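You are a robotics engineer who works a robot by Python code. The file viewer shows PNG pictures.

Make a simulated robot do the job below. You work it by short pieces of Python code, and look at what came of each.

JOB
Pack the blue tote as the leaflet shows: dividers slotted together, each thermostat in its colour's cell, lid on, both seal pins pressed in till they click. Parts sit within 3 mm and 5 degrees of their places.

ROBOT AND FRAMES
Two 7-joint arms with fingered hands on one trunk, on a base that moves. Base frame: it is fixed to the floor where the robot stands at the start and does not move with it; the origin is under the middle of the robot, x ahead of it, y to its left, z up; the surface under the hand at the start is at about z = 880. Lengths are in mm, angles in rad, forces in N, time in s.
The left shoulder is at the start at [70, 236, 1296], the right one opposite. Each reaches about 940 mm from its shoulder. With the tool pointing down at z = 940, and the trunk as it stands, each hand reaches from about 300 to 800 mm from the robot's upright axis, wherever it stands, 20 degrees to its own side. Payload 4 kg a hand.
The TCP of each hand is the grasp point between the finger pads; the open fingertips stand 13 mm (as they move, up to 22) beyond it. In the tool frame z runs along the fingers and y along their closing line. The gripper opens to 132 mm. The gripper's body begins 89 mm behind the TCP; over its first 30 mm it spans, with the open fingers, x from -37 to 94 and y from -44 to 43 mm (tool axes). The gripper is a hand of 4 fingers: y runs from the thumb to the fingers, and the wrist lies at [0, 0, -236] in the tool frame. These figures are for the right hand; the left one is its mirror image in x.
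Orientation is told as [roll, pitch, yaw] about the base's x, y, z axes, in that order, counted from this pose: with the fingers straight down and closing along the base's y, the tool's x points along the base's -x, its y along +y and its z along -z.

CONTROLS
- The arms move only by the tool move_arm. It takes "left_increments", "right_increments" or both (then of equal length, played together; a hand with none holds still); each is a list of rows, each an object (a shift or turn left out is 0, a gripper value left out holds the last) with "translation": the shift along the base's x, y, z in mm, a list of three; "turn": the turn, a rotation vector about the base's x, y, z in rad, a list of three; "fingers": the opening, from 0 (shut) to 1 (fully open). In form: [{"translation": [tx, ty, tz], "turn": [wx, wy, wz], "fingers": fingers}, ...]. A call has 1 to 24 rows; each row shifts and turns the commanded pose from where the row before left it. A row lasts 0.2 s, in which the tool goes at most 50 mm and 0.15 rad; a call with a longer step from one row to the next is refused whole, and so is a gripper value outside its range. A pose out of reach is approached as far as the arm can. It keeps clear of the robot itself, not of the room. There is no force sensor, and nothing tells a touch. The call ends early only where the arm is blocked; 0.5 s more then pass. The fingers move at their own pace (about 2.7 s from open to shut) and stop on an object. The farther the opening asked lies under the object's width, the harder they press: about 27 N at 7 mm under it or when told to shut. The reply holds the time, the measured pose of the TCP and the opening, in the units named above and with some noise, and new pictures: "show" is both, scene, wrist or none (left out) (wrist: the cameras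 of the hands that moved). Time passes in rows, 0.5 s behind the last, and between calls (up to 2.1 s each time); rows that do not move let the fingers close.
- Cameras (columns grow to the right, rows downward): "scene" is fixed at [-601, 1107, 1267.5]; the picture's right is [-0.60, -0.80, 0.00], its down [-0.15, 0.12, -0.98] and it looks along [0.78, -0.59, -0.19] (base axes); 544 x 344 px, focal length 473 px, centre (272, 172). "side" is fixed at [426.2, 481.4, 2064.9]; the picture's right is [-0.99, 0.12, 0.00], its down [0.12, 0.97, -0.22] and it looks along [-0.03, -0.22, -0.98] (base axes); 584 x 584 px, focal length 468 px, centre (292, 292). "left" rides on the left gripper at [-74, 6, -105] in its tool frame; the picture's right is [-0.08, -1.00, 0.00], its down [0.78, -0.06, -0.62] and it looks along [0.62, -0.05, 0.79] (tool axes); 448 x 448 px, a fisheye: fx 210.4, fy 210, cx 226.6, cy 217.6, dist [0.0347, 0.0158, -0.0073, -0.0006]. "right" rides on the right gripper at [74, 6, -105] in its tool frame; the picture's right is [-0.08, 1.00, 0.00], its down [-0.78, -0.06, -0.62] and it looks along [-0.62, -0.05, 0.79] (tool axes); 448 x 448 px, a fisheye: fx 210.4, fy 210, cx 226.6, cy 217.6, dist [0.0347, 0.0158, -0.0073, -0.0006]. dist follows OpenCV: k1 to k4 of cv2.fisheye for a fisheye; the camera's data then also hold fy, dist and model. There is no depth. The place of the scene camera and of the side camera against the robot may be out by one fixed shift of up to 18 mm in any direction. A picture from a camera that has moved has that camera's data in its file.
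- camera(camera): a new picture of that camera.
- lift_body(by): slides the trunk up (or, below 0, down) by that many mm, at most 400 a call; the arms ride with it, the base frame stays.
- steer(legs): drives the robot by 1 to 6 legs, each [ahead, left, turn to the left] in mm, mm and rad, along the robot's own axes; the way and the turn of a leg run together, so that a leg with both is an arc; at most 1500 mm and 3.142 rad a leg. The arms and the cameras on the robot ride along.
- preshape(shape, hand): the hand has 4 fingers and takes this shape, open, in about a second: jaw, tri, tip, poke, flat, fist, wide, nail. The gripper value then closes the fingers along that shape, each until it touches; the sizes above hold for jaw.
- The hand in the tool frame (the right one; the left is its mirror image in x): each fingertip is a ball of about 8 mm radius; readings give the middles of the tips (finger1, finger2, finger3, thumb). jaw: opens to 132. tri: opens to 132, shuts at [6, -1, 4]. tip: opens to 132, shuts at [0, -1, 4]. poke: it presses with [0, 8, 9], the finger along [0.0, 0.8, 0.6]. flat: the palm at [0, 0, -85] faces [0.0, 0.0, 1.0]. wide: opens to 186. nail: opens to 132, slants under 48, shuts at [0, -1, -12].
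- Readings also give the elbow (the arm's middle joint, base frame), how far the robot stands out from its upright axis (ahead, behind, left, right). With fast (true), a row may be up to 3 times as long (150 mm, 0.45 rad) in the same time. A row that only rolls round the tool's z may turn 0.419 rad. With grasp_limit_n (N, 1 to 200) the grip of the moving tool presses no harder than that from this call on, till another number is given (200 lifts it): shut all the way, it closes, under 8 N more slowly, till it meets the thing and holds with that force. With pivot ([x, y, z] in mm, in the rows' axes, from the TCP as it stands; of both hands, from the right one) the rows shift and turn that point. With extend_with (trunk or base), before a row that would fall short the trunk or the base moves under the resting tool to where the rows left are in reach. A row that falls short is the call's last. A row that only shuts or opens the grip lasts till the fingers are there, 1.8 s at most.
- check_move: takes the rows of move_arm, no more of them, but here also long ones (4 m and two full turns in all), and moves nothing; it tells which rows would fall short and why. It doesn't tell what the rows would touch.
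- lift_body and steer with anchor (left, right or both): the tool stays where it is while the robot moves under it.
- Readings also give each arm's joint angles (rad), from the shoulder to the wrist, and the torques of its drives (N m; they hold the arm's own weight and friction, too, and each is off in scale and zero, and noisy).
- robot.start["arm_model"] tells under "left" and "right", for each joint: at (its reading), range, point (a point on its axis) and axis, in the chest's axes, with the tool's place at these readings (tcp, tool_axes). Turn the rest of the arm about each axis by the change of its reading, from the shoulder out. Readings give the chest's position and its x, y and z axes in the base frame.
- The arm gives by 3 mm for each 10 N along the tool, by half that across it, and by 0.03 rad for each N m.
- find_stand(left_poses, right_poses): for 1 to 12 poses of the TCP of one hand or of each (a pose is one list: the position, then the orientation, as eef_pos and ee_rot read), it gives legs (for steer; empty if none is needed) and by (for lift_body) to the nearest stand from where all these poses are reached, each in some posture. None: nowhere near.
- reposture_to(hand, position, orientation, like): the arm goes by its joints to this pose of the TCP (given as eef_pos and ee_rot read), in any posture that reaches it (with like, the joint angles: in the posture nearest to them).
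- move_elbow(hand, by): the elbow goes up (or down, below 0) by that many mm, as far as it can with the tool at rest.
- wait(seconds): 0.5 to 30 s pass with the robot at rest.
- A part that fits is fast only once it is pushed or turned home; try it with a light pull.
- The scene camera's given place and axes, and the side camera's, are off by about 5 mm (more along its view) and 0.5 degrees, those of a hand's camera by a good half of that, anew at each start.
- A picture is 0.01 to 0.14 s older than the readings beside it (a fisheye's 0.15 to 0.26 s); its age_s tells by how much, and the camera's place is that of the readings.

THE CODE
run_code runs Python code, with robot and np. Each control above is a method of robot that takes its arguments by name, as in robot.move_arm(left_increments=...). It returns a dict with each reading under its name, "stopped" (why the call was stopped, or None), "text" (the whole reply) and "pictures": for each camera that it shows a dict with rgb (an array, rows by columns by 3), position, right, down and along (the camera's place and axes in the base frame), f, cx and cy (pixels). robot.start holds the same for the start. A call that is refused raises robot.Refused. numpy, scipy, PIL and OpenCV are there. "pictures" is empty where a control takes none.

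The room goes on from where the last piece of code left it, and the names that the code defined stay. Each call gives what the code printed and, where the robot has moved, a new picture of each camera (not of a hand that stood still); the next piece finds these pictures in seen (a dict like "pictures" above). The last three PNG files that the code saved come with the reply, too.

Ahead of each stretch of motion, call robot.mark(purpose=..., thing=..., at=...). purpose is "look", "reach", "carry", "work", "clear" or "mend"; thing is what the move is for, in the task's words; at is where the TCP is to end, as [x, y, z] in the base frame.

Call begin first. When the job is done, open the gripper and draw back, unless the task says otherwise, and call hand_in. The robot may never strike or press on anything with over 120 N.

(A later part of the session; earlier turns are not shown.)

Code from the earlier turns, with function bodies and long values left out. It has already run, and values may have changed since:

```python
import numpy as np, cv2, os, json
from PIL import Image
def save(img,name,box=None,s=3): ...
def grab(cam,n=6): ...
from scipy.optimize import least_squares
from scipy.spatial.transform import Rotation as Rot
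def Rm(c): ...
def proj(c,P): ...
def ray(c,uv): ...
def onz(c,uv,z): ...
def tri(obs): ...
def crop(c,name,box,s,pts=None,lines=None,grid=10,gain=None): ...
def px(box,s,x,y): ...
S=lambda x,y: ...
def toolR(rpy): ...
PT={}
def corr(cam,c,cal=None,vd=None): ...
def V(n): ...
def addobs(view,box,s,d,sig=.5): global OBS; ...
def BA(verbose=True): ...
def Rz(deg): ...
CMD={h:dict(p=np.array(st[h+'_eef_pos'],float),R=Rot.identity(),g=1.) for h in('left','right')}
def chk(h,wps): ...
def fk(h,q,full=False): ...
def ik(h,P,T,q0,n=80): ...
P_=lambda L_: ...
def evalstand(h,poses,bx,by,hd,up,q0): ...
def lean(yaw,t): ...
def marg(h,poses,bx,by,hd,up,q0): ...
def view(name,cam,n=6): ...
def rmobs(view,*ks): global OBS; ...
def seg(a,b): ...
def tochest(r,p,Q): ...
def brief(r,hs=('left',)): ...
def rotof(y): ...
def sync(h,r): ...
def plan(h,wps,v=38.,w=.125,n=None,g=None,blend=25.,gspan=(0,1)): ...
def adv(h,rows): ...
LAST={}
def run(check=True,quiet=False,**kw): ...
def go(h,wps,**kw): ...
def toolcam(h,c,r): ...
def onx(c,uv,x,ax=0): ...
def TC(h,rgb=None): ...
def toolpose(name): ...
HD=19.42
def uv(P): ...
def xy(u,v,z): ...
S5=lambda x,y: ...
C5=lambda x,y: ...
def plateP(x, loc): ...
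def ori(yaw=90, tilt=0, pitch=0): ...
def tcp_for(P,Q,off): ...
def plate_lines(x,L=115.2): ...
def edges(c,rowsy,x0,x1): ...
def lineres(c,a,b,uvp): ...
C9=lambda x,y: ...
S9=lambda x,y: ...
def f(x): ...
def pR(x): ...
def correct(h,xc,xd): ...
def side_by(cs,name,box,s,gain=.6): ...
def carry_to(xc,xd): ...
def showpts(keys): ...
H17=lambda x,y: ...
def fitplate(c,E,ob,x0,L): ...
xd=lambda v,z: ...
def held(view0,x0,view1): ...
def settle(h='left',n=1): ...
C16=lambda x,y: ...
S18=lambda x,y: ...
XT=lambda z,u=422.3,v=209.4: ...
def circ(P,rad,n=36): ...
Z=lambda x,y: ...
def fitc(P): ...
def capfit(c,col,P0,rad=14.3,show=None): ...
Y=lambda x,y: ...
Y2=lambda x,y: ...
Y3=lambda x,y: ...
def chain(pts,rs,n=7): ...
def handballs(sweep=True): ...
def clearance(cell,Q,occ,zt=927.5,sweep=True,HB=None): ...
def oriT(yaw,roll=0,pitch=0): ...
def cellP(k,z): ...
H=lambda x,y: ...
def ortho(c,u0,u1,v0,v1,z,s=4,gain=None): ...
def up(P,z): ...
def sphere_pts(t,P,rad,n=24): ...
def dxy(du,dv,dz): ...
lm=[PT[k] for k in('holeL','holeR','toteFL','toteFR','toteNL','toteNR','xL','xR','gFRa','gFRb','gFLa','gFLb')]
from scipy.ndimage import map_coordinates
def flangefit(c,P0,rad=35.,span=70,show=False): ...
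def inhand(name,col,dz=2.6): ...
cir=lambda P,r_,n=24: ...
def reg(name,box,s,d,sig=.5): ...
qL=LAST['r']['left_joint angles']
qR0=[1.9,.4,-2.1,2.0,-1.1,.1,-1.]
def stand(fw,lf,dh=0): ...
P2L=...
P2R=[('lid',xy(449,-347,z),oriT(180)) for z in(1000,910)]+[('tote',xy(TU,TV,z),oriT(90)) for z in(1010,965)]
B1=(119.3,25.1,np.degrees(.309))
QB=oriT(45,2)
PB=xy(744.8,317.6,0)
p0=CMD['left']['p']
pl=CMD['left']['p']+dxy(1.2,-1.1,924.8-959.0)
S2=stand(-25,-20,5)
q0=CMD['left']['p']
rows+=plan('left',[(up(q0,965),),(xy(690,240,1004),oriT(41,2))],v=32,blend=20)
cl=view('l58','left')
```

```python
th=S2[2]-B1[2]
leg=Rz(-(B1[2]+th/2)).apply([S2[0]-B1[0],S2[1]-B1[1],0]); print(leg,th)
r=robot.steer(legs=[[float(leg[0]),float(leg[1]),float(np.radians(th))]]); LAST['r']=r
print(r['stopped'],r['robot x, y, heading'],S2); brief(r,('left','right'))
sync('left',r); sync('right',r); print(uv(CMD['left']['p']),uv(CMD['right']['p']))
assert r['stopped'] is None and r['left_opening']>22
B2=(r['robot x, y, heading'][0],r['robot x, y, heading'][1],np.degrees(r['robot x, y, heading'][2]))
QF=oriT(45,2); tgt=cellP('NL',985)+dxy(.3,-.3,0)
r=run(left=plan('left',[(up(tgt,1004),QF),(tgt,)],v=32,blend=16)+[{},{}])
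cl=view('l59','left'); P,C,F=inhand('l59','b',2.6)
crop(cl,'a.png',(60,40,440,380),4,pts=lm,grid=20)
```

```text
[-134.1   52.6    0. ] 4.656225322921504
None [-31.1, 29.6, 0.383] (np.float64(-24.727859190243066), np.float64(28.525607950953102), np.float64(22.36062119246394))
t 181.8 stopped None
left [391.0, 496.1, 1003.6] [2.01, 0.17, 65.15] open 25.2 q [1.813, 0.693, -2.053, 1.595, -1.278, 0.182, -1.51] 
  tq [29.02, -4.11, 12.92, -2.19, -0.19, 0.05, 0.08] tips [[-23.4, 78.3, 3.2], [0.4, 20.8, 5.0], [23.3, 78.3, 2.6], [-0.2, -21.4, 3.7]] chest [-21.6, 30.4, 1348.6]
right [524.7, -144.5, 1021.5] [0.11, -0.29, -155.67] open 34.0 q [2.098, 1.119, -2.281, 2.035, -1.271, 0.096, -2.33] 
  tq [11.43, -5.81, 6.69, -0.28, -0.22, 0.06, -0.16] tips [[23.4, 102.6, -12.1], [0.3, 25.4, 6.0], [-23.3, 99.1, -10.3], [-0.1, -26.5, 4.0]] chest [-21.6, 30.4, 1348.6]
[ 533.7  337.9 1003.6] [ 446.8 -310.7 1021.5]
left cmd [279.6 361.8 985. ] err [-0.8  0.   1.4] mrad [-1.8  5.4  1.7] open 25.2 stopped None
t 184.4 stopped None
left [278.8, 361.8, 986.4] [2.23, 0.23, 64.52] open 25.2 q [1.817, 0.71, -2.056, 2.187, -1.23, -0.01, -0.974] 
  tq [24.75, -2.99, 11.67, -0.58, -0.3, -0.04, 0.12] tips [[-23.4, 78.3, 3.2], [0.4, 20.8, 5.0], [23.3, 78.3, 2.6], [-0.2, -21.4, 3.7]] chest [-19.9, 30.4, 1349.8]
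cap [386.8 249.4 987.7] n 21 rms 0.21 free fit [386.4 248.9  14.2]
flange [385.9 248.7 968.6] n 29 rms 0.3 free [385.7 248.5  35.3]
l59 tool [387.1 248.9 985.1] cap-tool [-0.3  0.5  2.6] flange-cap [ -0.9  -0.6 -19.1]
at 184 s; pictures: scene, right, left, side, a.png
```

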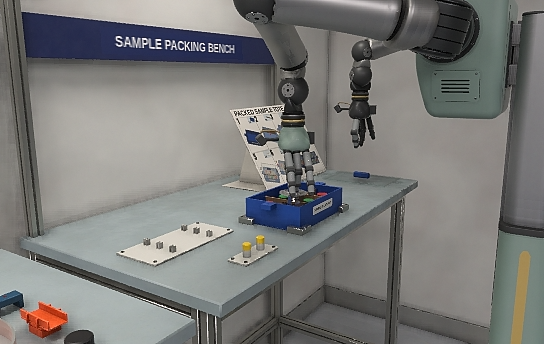

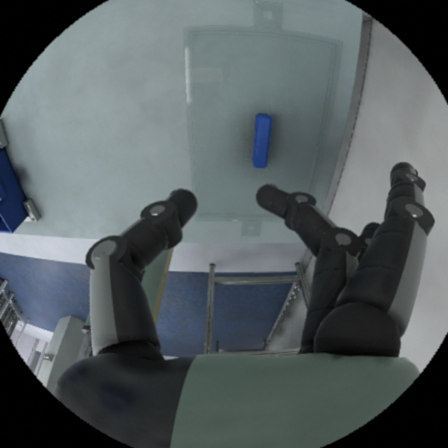

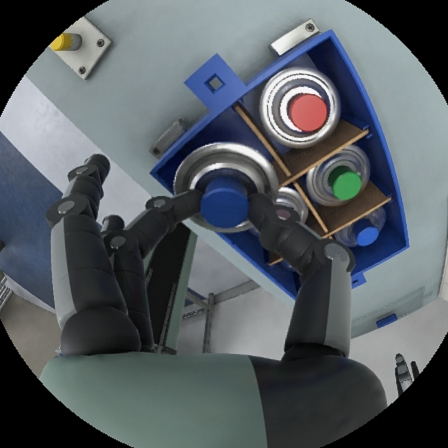

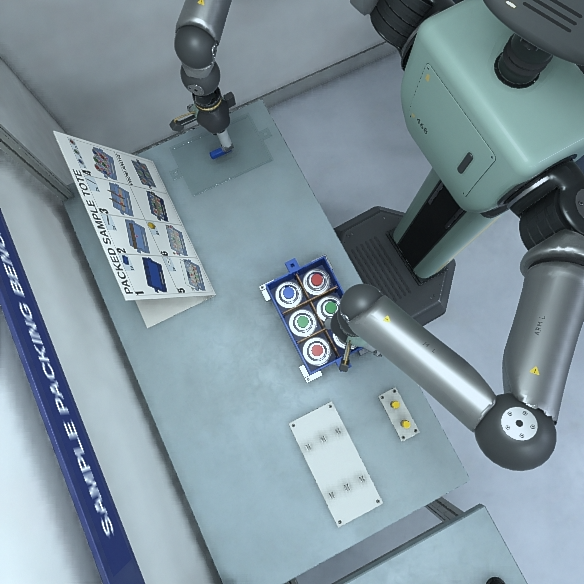

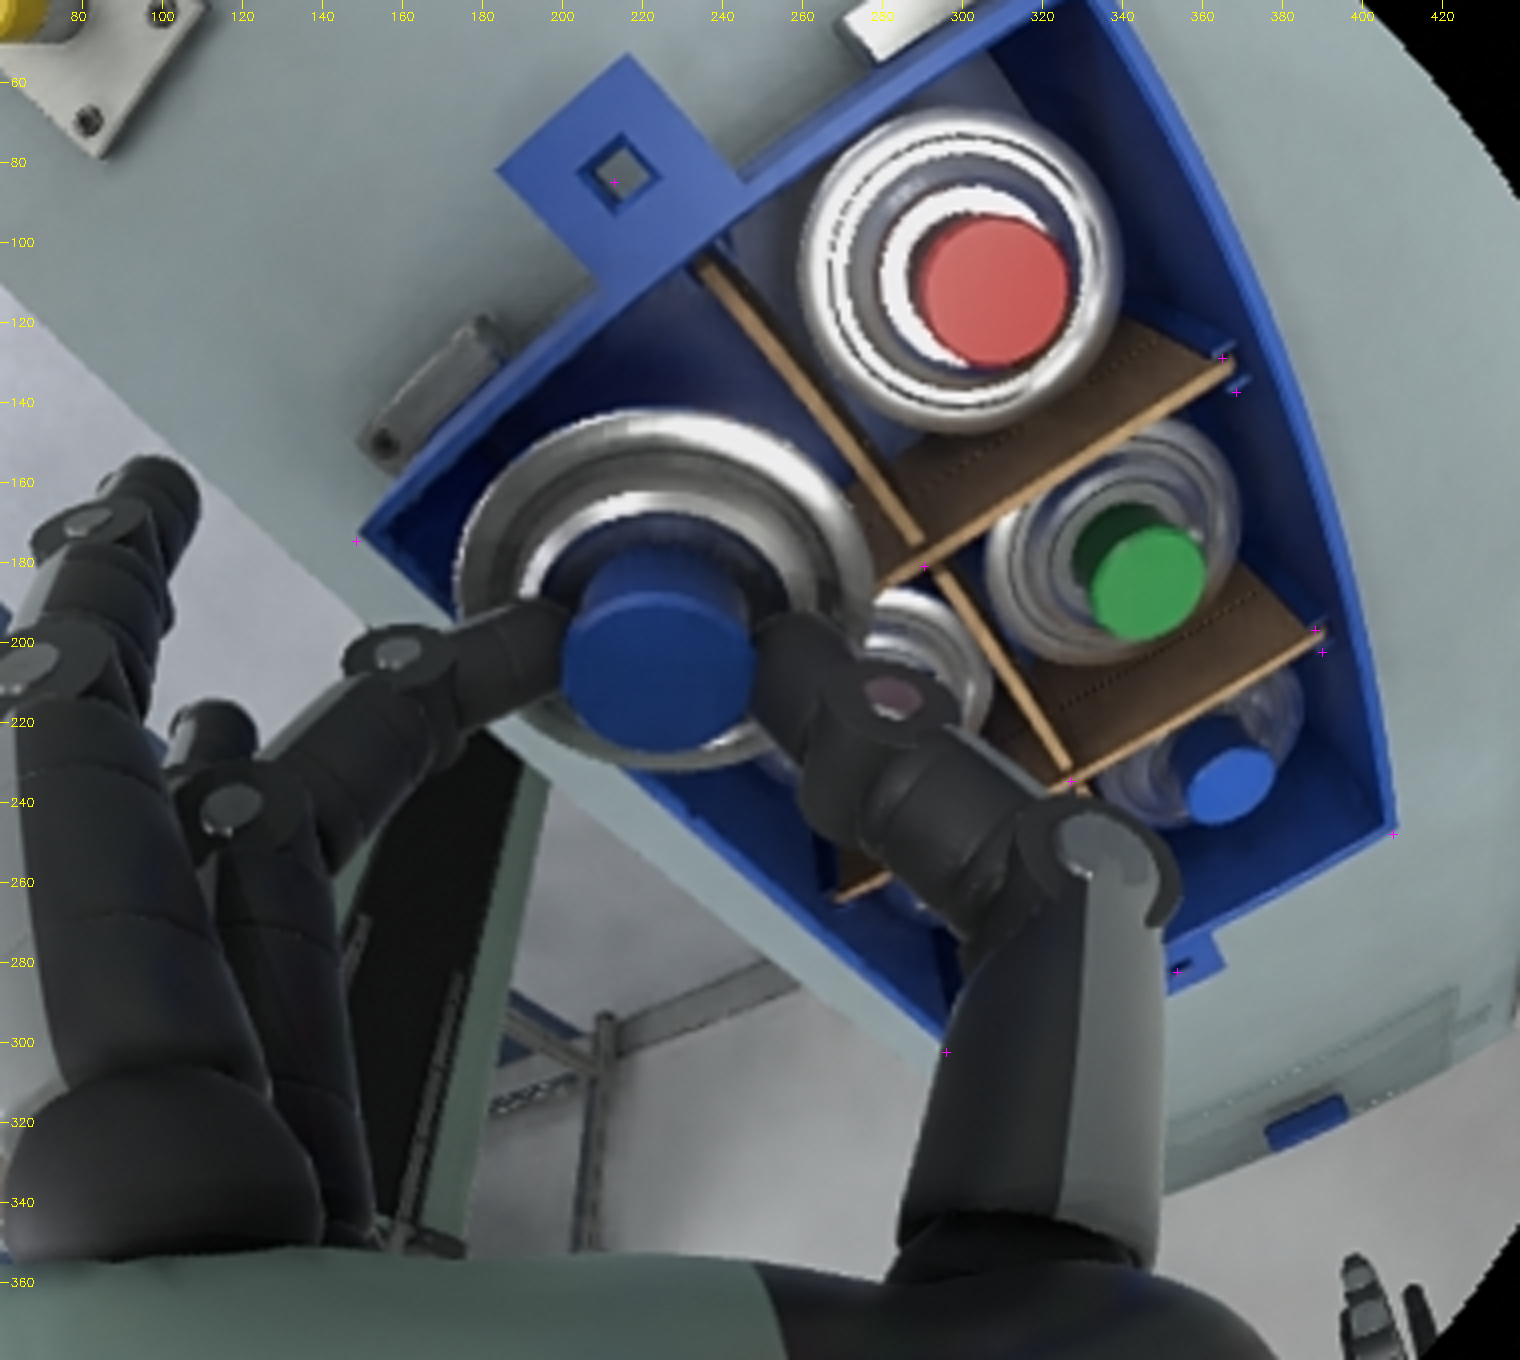

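```python
reg('l59',(60,40,440,380),4,{'holeL':(619,174),'toteNL':(358,532),'toteFR':(1397,829),'xL':(927,560),'xR':(1074,778),'ppNR':(89,121),'ppFR':(163,14)})
P,C,F=inhand('l59','b',2.6); cl=V('l59')
for k,col in(('FL','r'),('FM','g'),('FR','b')): capfit(cl,col,cellP(k,931.3),14.7)
d=cellP('NL',0)-(C+F)/2; d[2]=0; print('corr',uv(d)); assert np.linalg.norm(d)<4
p0=CMD['left']['p']; p1=p0+.85*d
rows=plan('left',[(up(p1,975),),(up(p1,931),)],n=5,blend=5)+[{'translation':[0,0,-3]},{'translation':[0,0,-2.2]},{},{}]
r=run(left=rows)
cl=view('l60','left'); P,C,F=inhand('l60','b',2.6)
crop(cl,'a.png',(60,40,440,380),3,pts=lm,grid=20)
```

```text
l59 [-0.8 -1.1  0.9  2.   1.4 -1. ] res [-0.2  0.2  0.4  0.5 -0.3  0.3  0.2 -0.2  0.  -0.3 -0.1 -0.2 -0.2 -0.3]
cap [385.6 248.9 988.5] n 21 rms 0.21 free fit [385.1 248.4  14.2]
flange [384.6 248.3 969.4] n 29 rms 0.31 free [384.3 248.   35.3]
l59 tool [385.8 248.4 985.9] cap-tool [-0.3  0.5  2.6] flange-cap [ -1.   -0.6 -19.1]
cap [462.4 247.9 931.3] n 21 rms 0.09 free fit [462.4 247.9  14.7]
cap [461.3 170.  931.3] n 21 rms 0.14 free fit [461.4 169.5  14.3]
cap [460.6  90.3 931.3] n 21 rms 0.21 free fit [460.6  89.5  14.1]
corr [-1.4 -0.1  0. ]
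left cmd [278.5 361.3 925.8] err [-1.3  0.2  2.5] mrad [-0.9  2.8  1.7] open 25.3 stopped None
t 186.3 stopped None
left [277.2, 361.5, 928.3] [2.12, 0.11, 64.52] open 25.3 q [1.686, 0.682, -2.103, 2.108, -1.157, -0.133, -1.026] 
  tq [22.71, -2.66, 10.51, -0.2, -0.05, 0.04, 0.11] tips [[-23.4, 78.3, 3.2], [0.4, 20.8, 5.0], [23.3, 78.3, 2.6], [-0.2, -21.4, 3.7]] chest [-20.3, 30.2, 1349.9]
cap [383.2 248.4 930.4] n 21 rms 0.26 free fit [382.6 247.9  14.1]
flange [382.4 247.5 911.3] n 29 rms 0.95 free [381.3 246.1  36.5]
l60 tool [383.5 248.2 927.8] cap-tool [-0.4  0.3  2.6] flange-cap [ -0.8  -1.  -19.1]
at 186 s; pictures: scene, left, side, a.png
```

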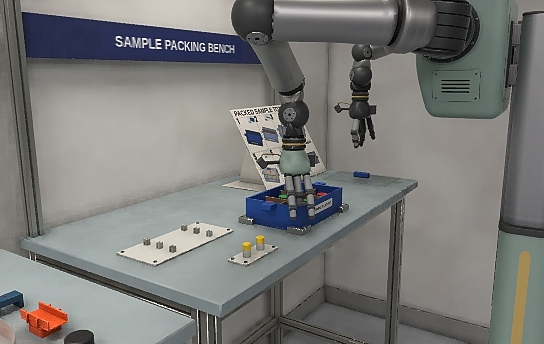

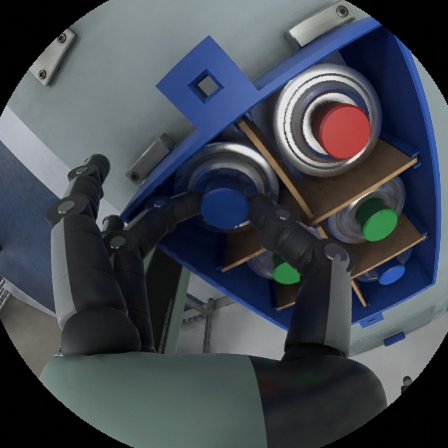

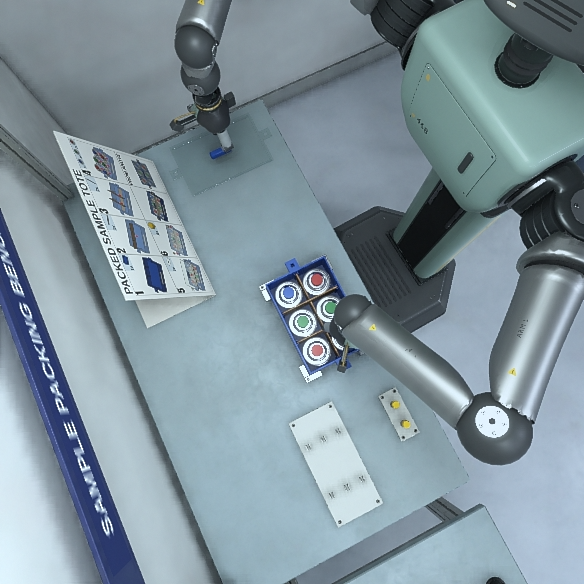

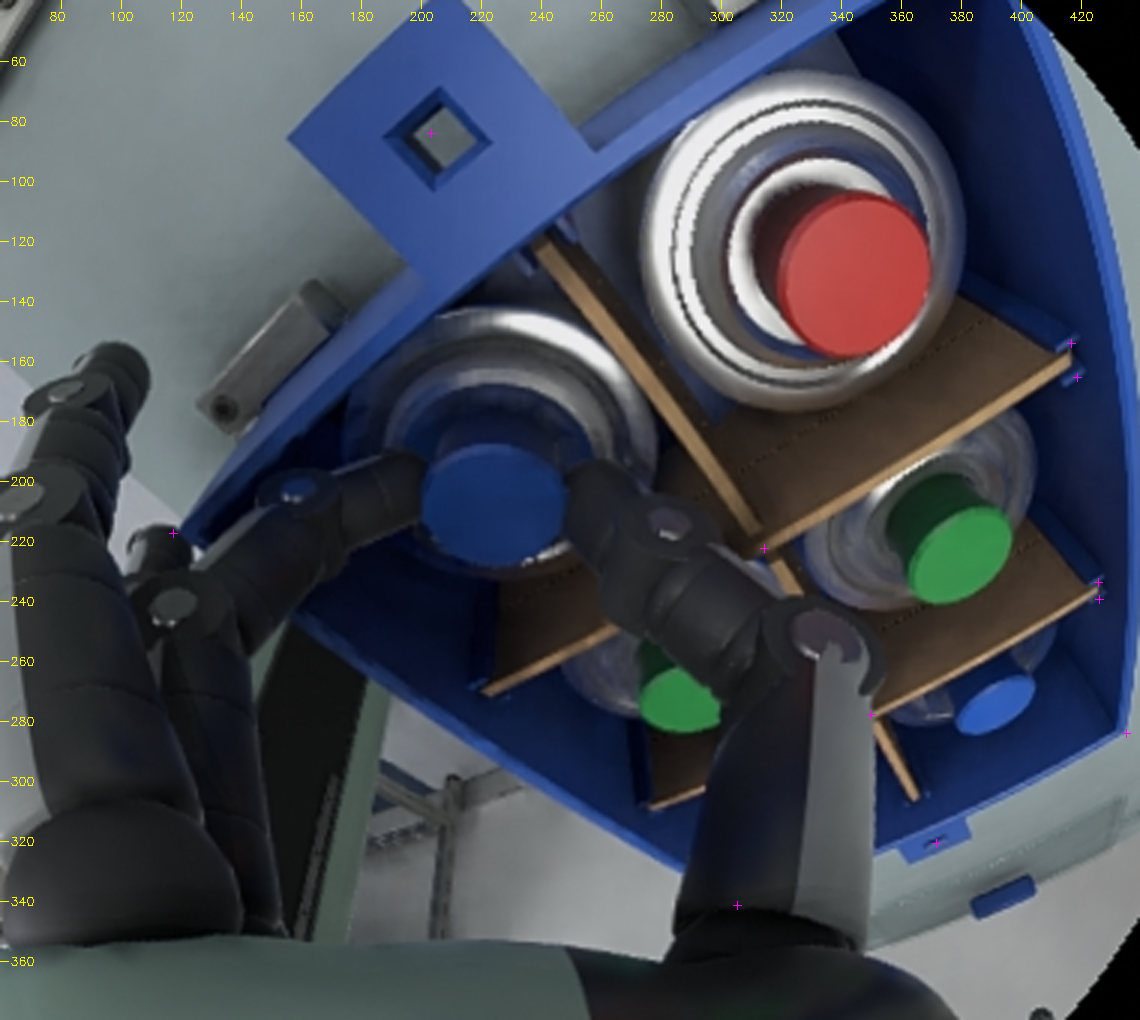

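```python
box=(60,40,440,380)
reg('l60',box,3,{'holeL':(438,139),'toteFR':(1125,731),'xL':(768,545),'holeR':(934,841)})
P,C,F=inhand('l60','b',2.6); cl=V('l60')
capfit(cl,'r',cellP('FL',931.3),14.7)
for p in[(385,136),(441,87),(492,141),(435,191),(288,137),(595,153)]: print(uv(onz(cl,px(box,3,*p),947.2)))
crop(cl,'a.png',(150,30,270,150),8,gain=.7)
cr=view('r60','right',12)
crop(cr,'b.png',(170,0,360,250),5,gain=1.3)
Image.fromarray(ortho(cr,290,610,-445,-250,892,4,5)).save('c.png')
```

```text
l60 [-0.4  1.   1.1 -0.9  0.3 -0.8] res [ 0.2 -0.3 -0.1  0.1 -1.   0.6  0.8 -0.2]
cap [383.  249.5 931.5] n 21 rms 0.27 free fit [382.4 248.9  14. ]
flange [382.2 248.5 912.4] n 29 rms 0.94 free [381.1 247.1  36.5]
l60 tool [383.4 249.3 928.9] cap-tool [-0.4  0.2  2.6] flange-cap [ -0.8  -1.  -19.1]
cap [461.7 248.1 931.3] n 21 rms 0.09 free fit [461.8 248.   14.6]
[417.8 309.7 947.2]
[427.1 309.5 947.2]
[427.3 300.2 947.2]
[417.6 300.  947.2]
[408.7 318.7 947.2]
[436.3 291.  947.2]
at 186 s; pictures: a.png, b.png, c.png
```

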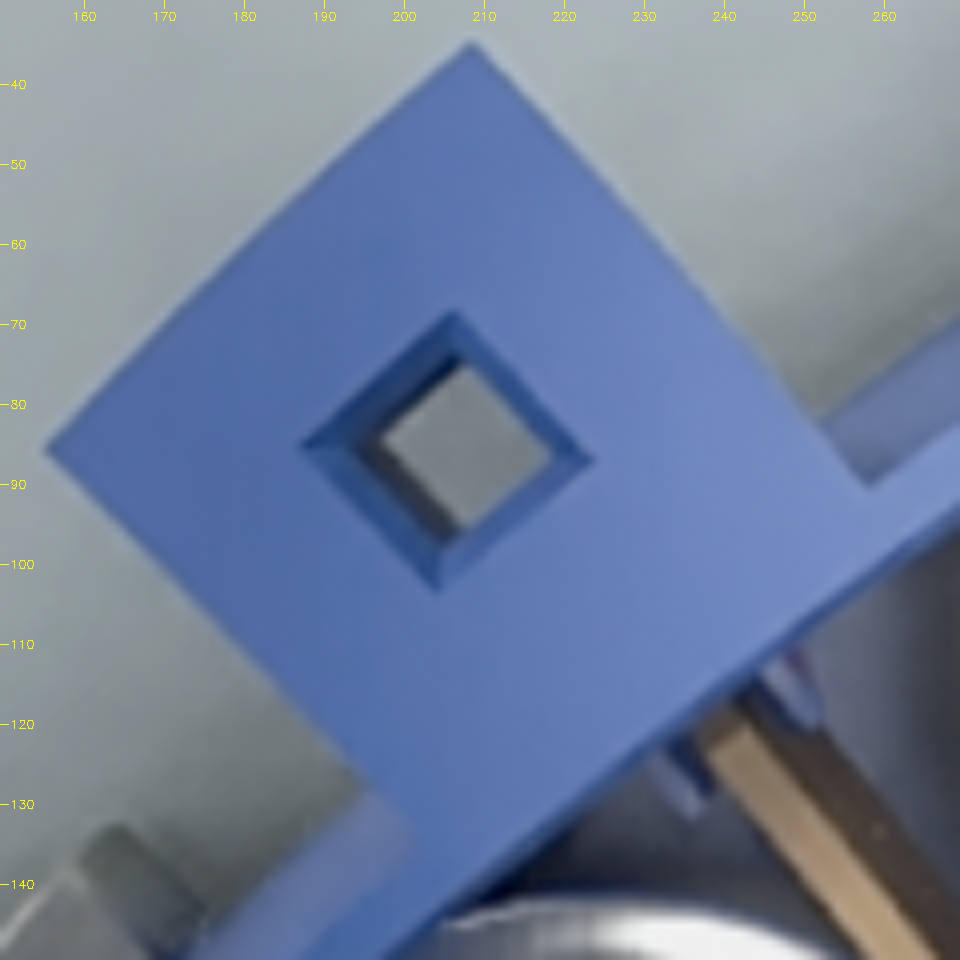

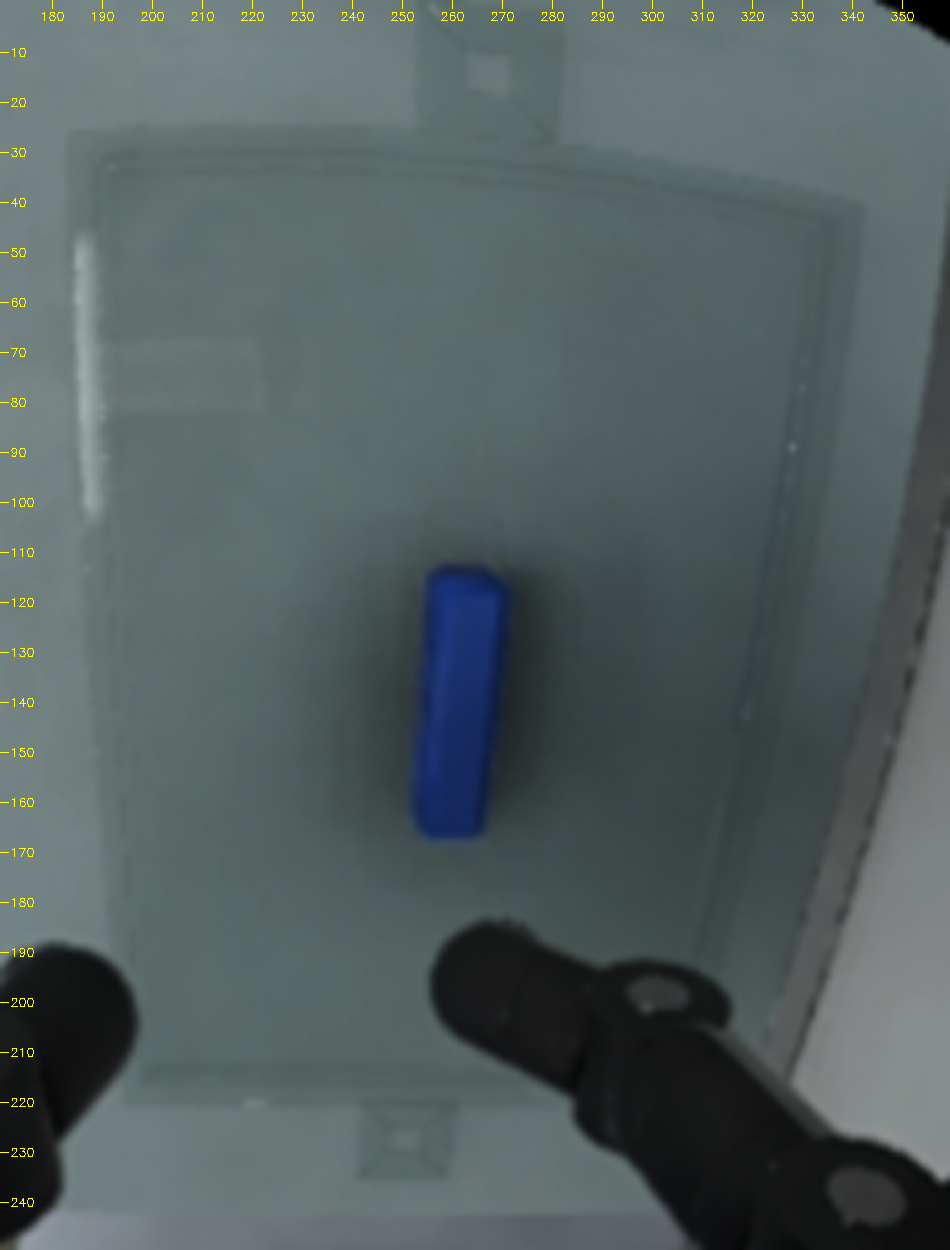

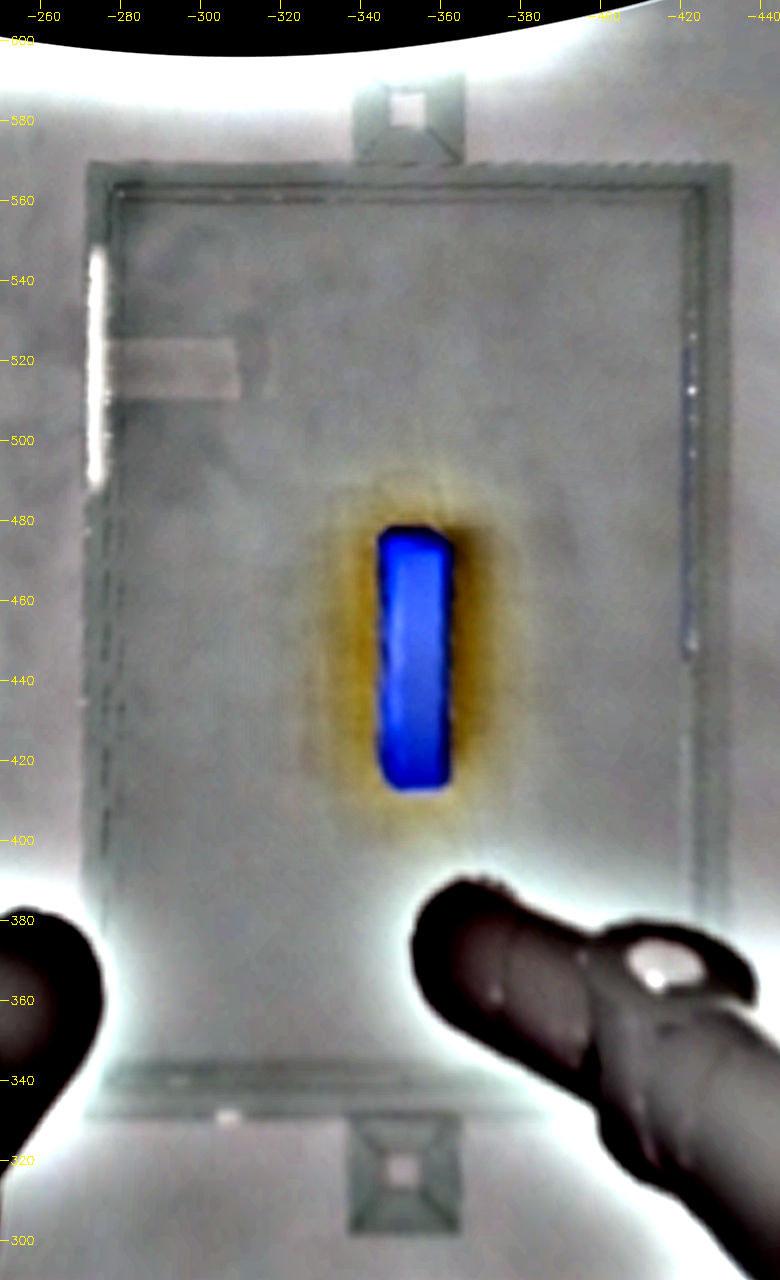

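```python
robot.mark(purpose='clear',thing='blue thermostat',at=cellP('NL',985).tolist())
r=run(left=[{'translation':[0,0,1.]},{'fingers':35/132}],quiet=True)
PH=xy(449.7,-351.8,0)
robot.mark(purpose='reach',thing='lid',at=up(PH,945).tolist())
r=robot.preshape(shape='jaw',hand='right'); CMD['right']['g']=1.
p0=CMD['left']['p']; QP=oriT(45,2)
rows=[{'translation':[0,0,5]},{'translation':[0,0,12]}]; CMD['left']['p']=p0+[0,0,17]
rows+=plan('left',[(up(p0,985),),(up(PT['pinA'],985),QP),(up(PT['pinA'],945),QP)],v=32,blend=18); CMD['left']['p']=p0
QH=oriT(180.3,0)
rowsR=plan('right',[(up(PH,985),QH),(up(PH,945),QH)],n=len(rows),g=40/132,blend=25)
r=run(left=rows+[{},{}],right=rowsR+[{},{}])
cl=view('l61','left'); cr=view('r61','right',12); sd=view('sd61','side',12)
print(uv(toolpose('l61')[0]),uv(toolpose('r61')[0]))
crop(cl,'a.png',(150,100,310,240),7,pts=[PT['pinA']])
crop(cr,'b.png',(80,0,380,330),4,gain=1.2,grid=20)
Image.fromarray(ortho(sd,320,530,10,330,931.3,4)).save('c.png')
```

```text
left cmd [278.5 361.3 926.8] err [-0.3  0.3  0.1] mrad [1.3 5.  2.7] open 35.7 stopped None
left cmd [185.2 536.2 945. ] err [-0.5 -0.   1.9] mrad [0.5 1.  3.7] open 35.2 stopped None
right cmd [ 541.1 -182.3  945. ] err [ 0.6  0.5 -0.7] mrad [-0.4  4.1 -0.6] open 39.9 stopped None
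t 192.6 stopped None
left [184.7, 536.2, 946.9] [2.06, 0.0, 64.63] open 35.2 q [1.845, 1.272, -2.213, 2.1, -1.236, -0.12, -1.614] 
  tq [16.97, -6.15, 12.1, -0.58, -0.28, -0.09, 0.12] tips [[-23.4, 102.7, -13.3], [0.3, 24.9, 4.6], [22.8, 98.8, -8.9], [-0.2, -26.8, 3.0]] chest [-21.7, 30.4, 1349.0]
right [541.7, -181.8, 944.3] [-0.06, -0.23, -160.31] open 39.9 q [1.855, 1.176, -2.239, 1.887, -1.154, -0.019, -2.431] 
  tq [11.56, -2.84, 6.69, 0.74, -0.1, 0.02, -0.12] tips [[22.6, 28.0, 4.3], [0.1, 28.5, 5.1], [-22.9, 28.0, 4.6], [-0.1, -29.8, 4.4]] chest [-21.7, 30.4, 1349.0]
[353.5 445.3 946.3] [ 451.  -352.6  944.7]
at 193 s; pictures: scene, right, left, side, a.png, b.png, c.png
```

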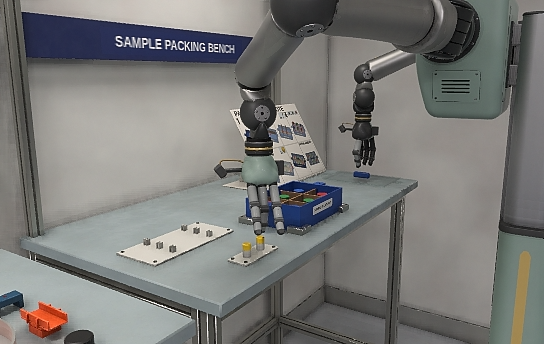

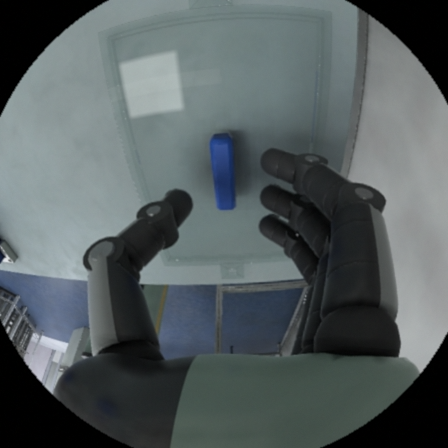

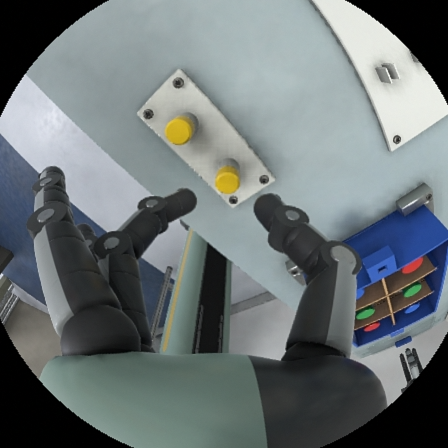

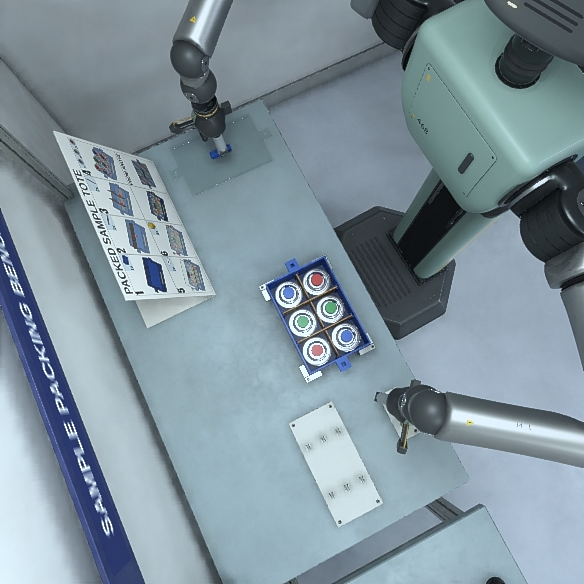

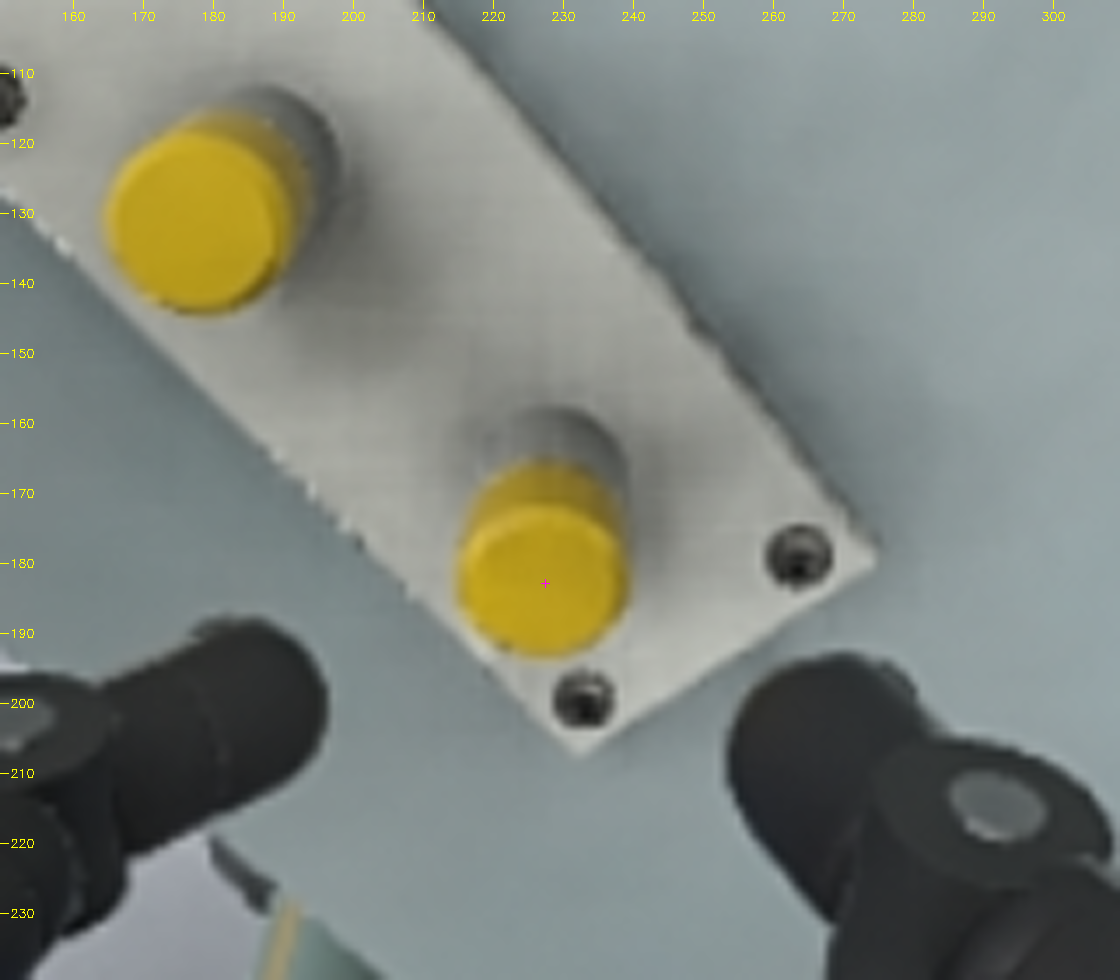

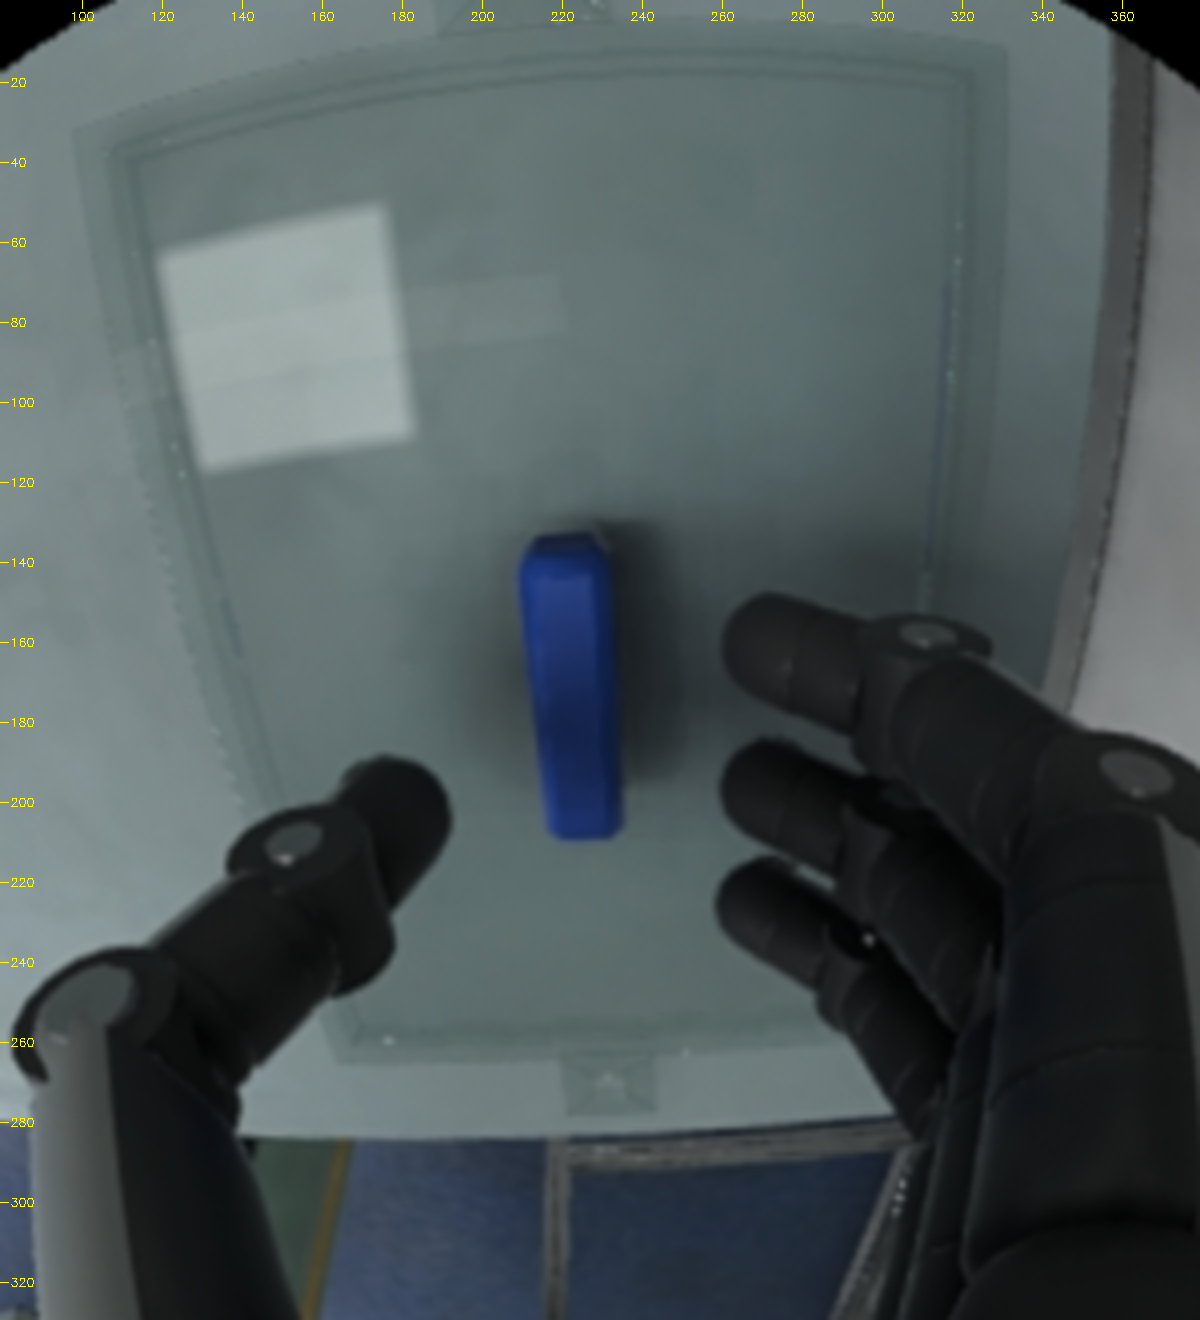

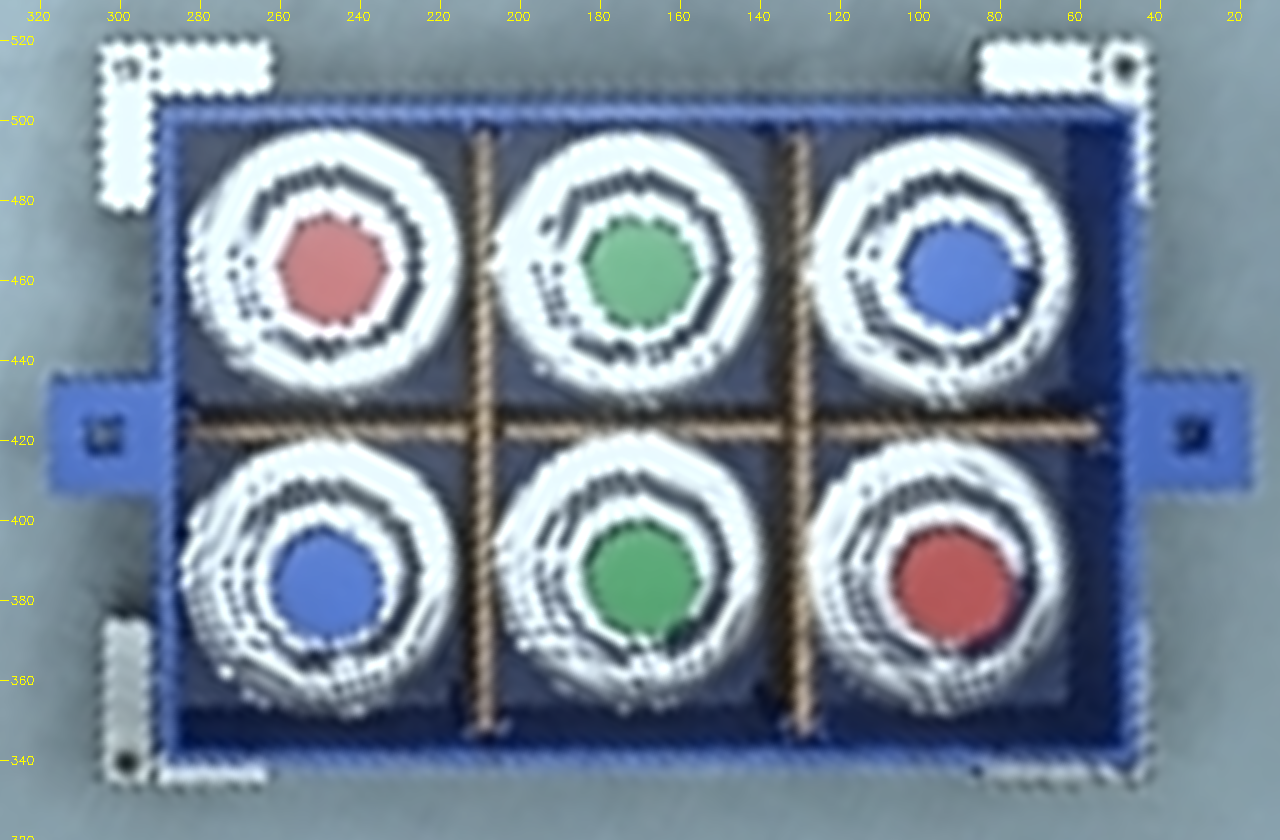

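```python
def lidpts(x,names,L=120.6,W=80.9):
    d={'a':(L,W),'b':(L,-W),'c':(-L,W),'d':(-L,-W),'t1':(-L-28.2,14),'t2':(-L-28.2,-14),'t3':(L+28.2,14),'t4':(L+28.2,-14),'h1':(-134.9,0),'h2':(134.9,0),'k1':(-L,14),'k2':(-L,-14),'k3':(L,14),'k4':(L,-14)}
    R=Rz(HD+x[3])*Rot.from_euler('xy',x[4:6] if len(x)>4 else[0,0],degrees=True)
    return np.array([xy(*x[:3])+R.apply([*d[k],0]) for k in names])
def lidfit(obs,x0):
    f=lambda x:np.concatenate([(proj(V(n),lidpts(x,list(d)))-np.array([px(b,s,*p) for p in d.values()])).ravel() for n,b,s,d in obs])
    s_=least_squares(f,x0); print(np.round(s_.x,2).tolist(),'res',s_.fun); return s_.x
o61=('r61',(80,0,380,330),4,{'a':(73,131),'b':(1008,47),'c':(337,1064),'t1':(566,1116),'t2':(657,1113),'k1':(561,1055),'k2':(656,1051)})
o60=('r60',(170,0,360,250),5,{'a':(66,132),'b':(864,203),'c':(127,1105),'t1':(358,1180),'t2':(452,1180),'h2':(489,72),'h1':(405,1139)})
x61=lidfit([o61],[450,-352,890,0]); x60=lidfit([o60],[450,-352,890,0])
cr=V('r61')
for z in(906,909,912):
    print(z,[uv(onz(cr,px((80,0,380,330),4,*p),z)).round(1).tolist() for p in[(584,839),(565,556),(528,690),(614,690)]])
print([uv(onz(cr,px((80,0,380,330),4,*p),x61[2])).round(1).tolist() for p in[(563,533)]])
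ps=[('r61',px((80,0,380,330),4,584,838)),('r60',px((170,0,360,250),5,450,837))]
print(uv(tri([(V(n),p) for n,p in ps])[0]))
sc=view('sc61','scene',12); crop(sc,'a.png',(335,150,385,190),20,lines=[(xy(421,-349,z),xy(479,-349,z)) for z in(891,910)],grid=10)
```

```text
[449.13, -351.83, 888.21, -0.24] res [-0.3 -0.5 -0.2  0.3  0.9 -0.2  0.4 -0.5 -0.3 -0.8 -0.4  0.9 -0.2  0.8]
[448.94, -352.01, 890.35, -0.14] res [ 0.2  0.2 -0.2  0.2  0.4 -0.  -0.1 -0.3 -0.6 -0.3 -0.  -0.6  0.4  1. ]
906 [[420.0, -351.1, 906.0], [478.9, -352.2, 906.0], [454.2, -343.4, 906.0], [453.1, -359.0, 906.0]]
909 [[422.2, -351.3, 909.0], [479.8, -352.3, 909.0], [455.6, -343.7, 909.0], [454.5, -359.0, 909.0]]
912 [[424.3, -351.5, 912.0], [480.7, -352.5, 912.0], [457.1, -344.1, 912.0], [456.0, -358.9, 912.0]]
[[478.1, -351.3, 888.2]]
[ 419.9 -351.5  906. ]
at 193 s; pictures: a.png
```

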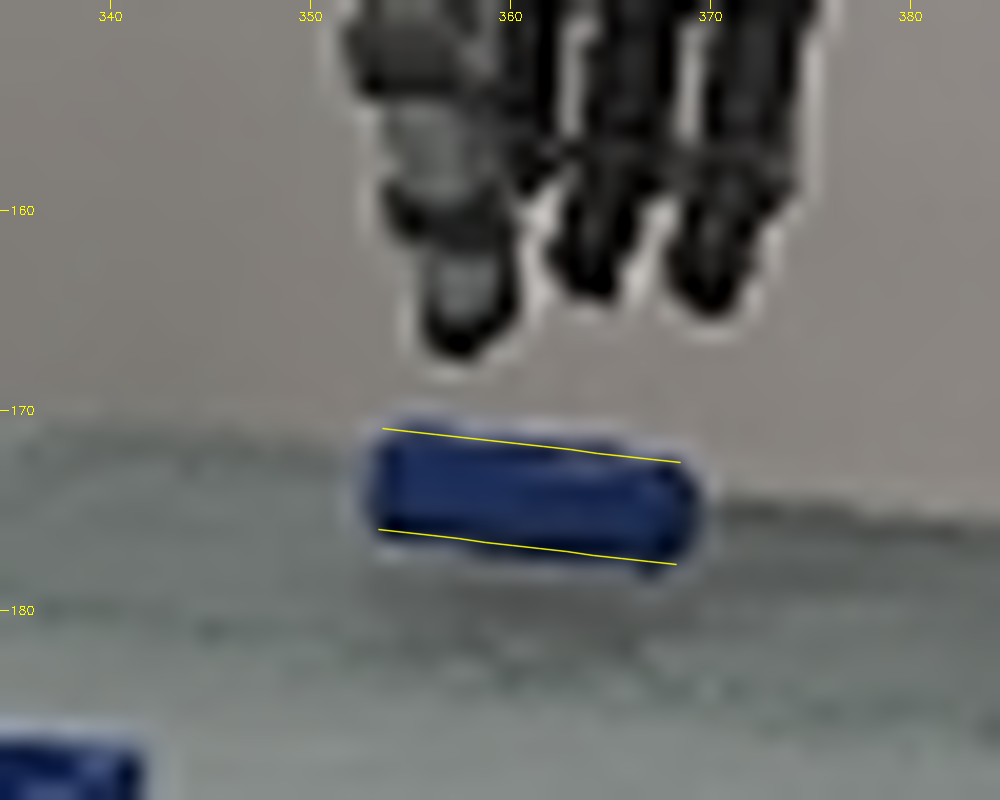

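```python
cl=V('l61'); box=(150,100,310,240)
reg('l61',box,7,{'ppFR':(799,556),'ppNR':(584,699)})
addobs('l61',(0,0,448,448),1,{'ppFL':(178,82.5),'ppNL':(148.5,113.7)})
def pinfit(c,P0,rad=8.,span=80):
    im=c['rgb'].astype(float); sc_=(im[...,0]+im[...,1])/2-im[...,2]
    P=np.array(P0,float); away=np.arctan2(*(P-c['position'])[[1,0]])
    for it in range(3):
        pts_=[]
        for a in away+np.radians(np.arange(-span,span+1,8)):
            rr=np.arange(rad-4,rad+4,.05); q=P+rr[:,None]*[np.cos(a),np.sin(a),0]; w=proj(c,q)
            s_=map_coordinates(sc_,[w[:,1],w[:,0]],order=1); hi=np.median(s_[:25]); lo=s_[-40:].min()
            if hi-lo<20: continue
            pts_.append(q[np.argmax(s_<(hi+lo)/2)])
        pts_=np.array(pts_)
        s_=least_squares(lambda x:np.hypot(pts_[:,0]-x[0],pts_[:,1]-x[1])-rad,P[:2],loss='soft_l1',f_scale=.3); P[:2]=s_.x
    print('pin',uv(P),'n',len(pts_),'rms',round(float(np.sqrt(np.mean(s_.fun**2))),2),'free',fitc(uv(pts_))); return P
cl=V('l61'); PA=pinfit(cl,PT['pinA']); PBn=pinfit(cl,PT['pinB']); print(uv(toolpose('l61')[0]))
crop(cl,'a.png',(200,145,260,205),16,pts=cir(PA,8,16)+cir(PA-[0,0,12],8,16)[:]+cir(up(PA,888),8,16),grid=10)
crop(V('sc61'),'b.png',(225,220,285,270),16,lines=[(up(PBn,z)+dxy(-12,0,0),up(PBn,z)+dxy(12,0,0)) for z in(888,903,915)],grid=10)
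```

```text
l61 [ 0.  -0.2 -0.1 -0.  -0.2 -0.1] res [ 0.   0.2  0.  -0.2]
pin [352.  443.7 914.7] n 21 rms 0.25 free [352.6 444.3   8.7]
pin [351.9 494.2 915. ] n 21 rms 0.19 free [352.5 494.2   8.5]
[353.5 445.2 946.2]
at 193 s; pictures: a.png, b.png
```

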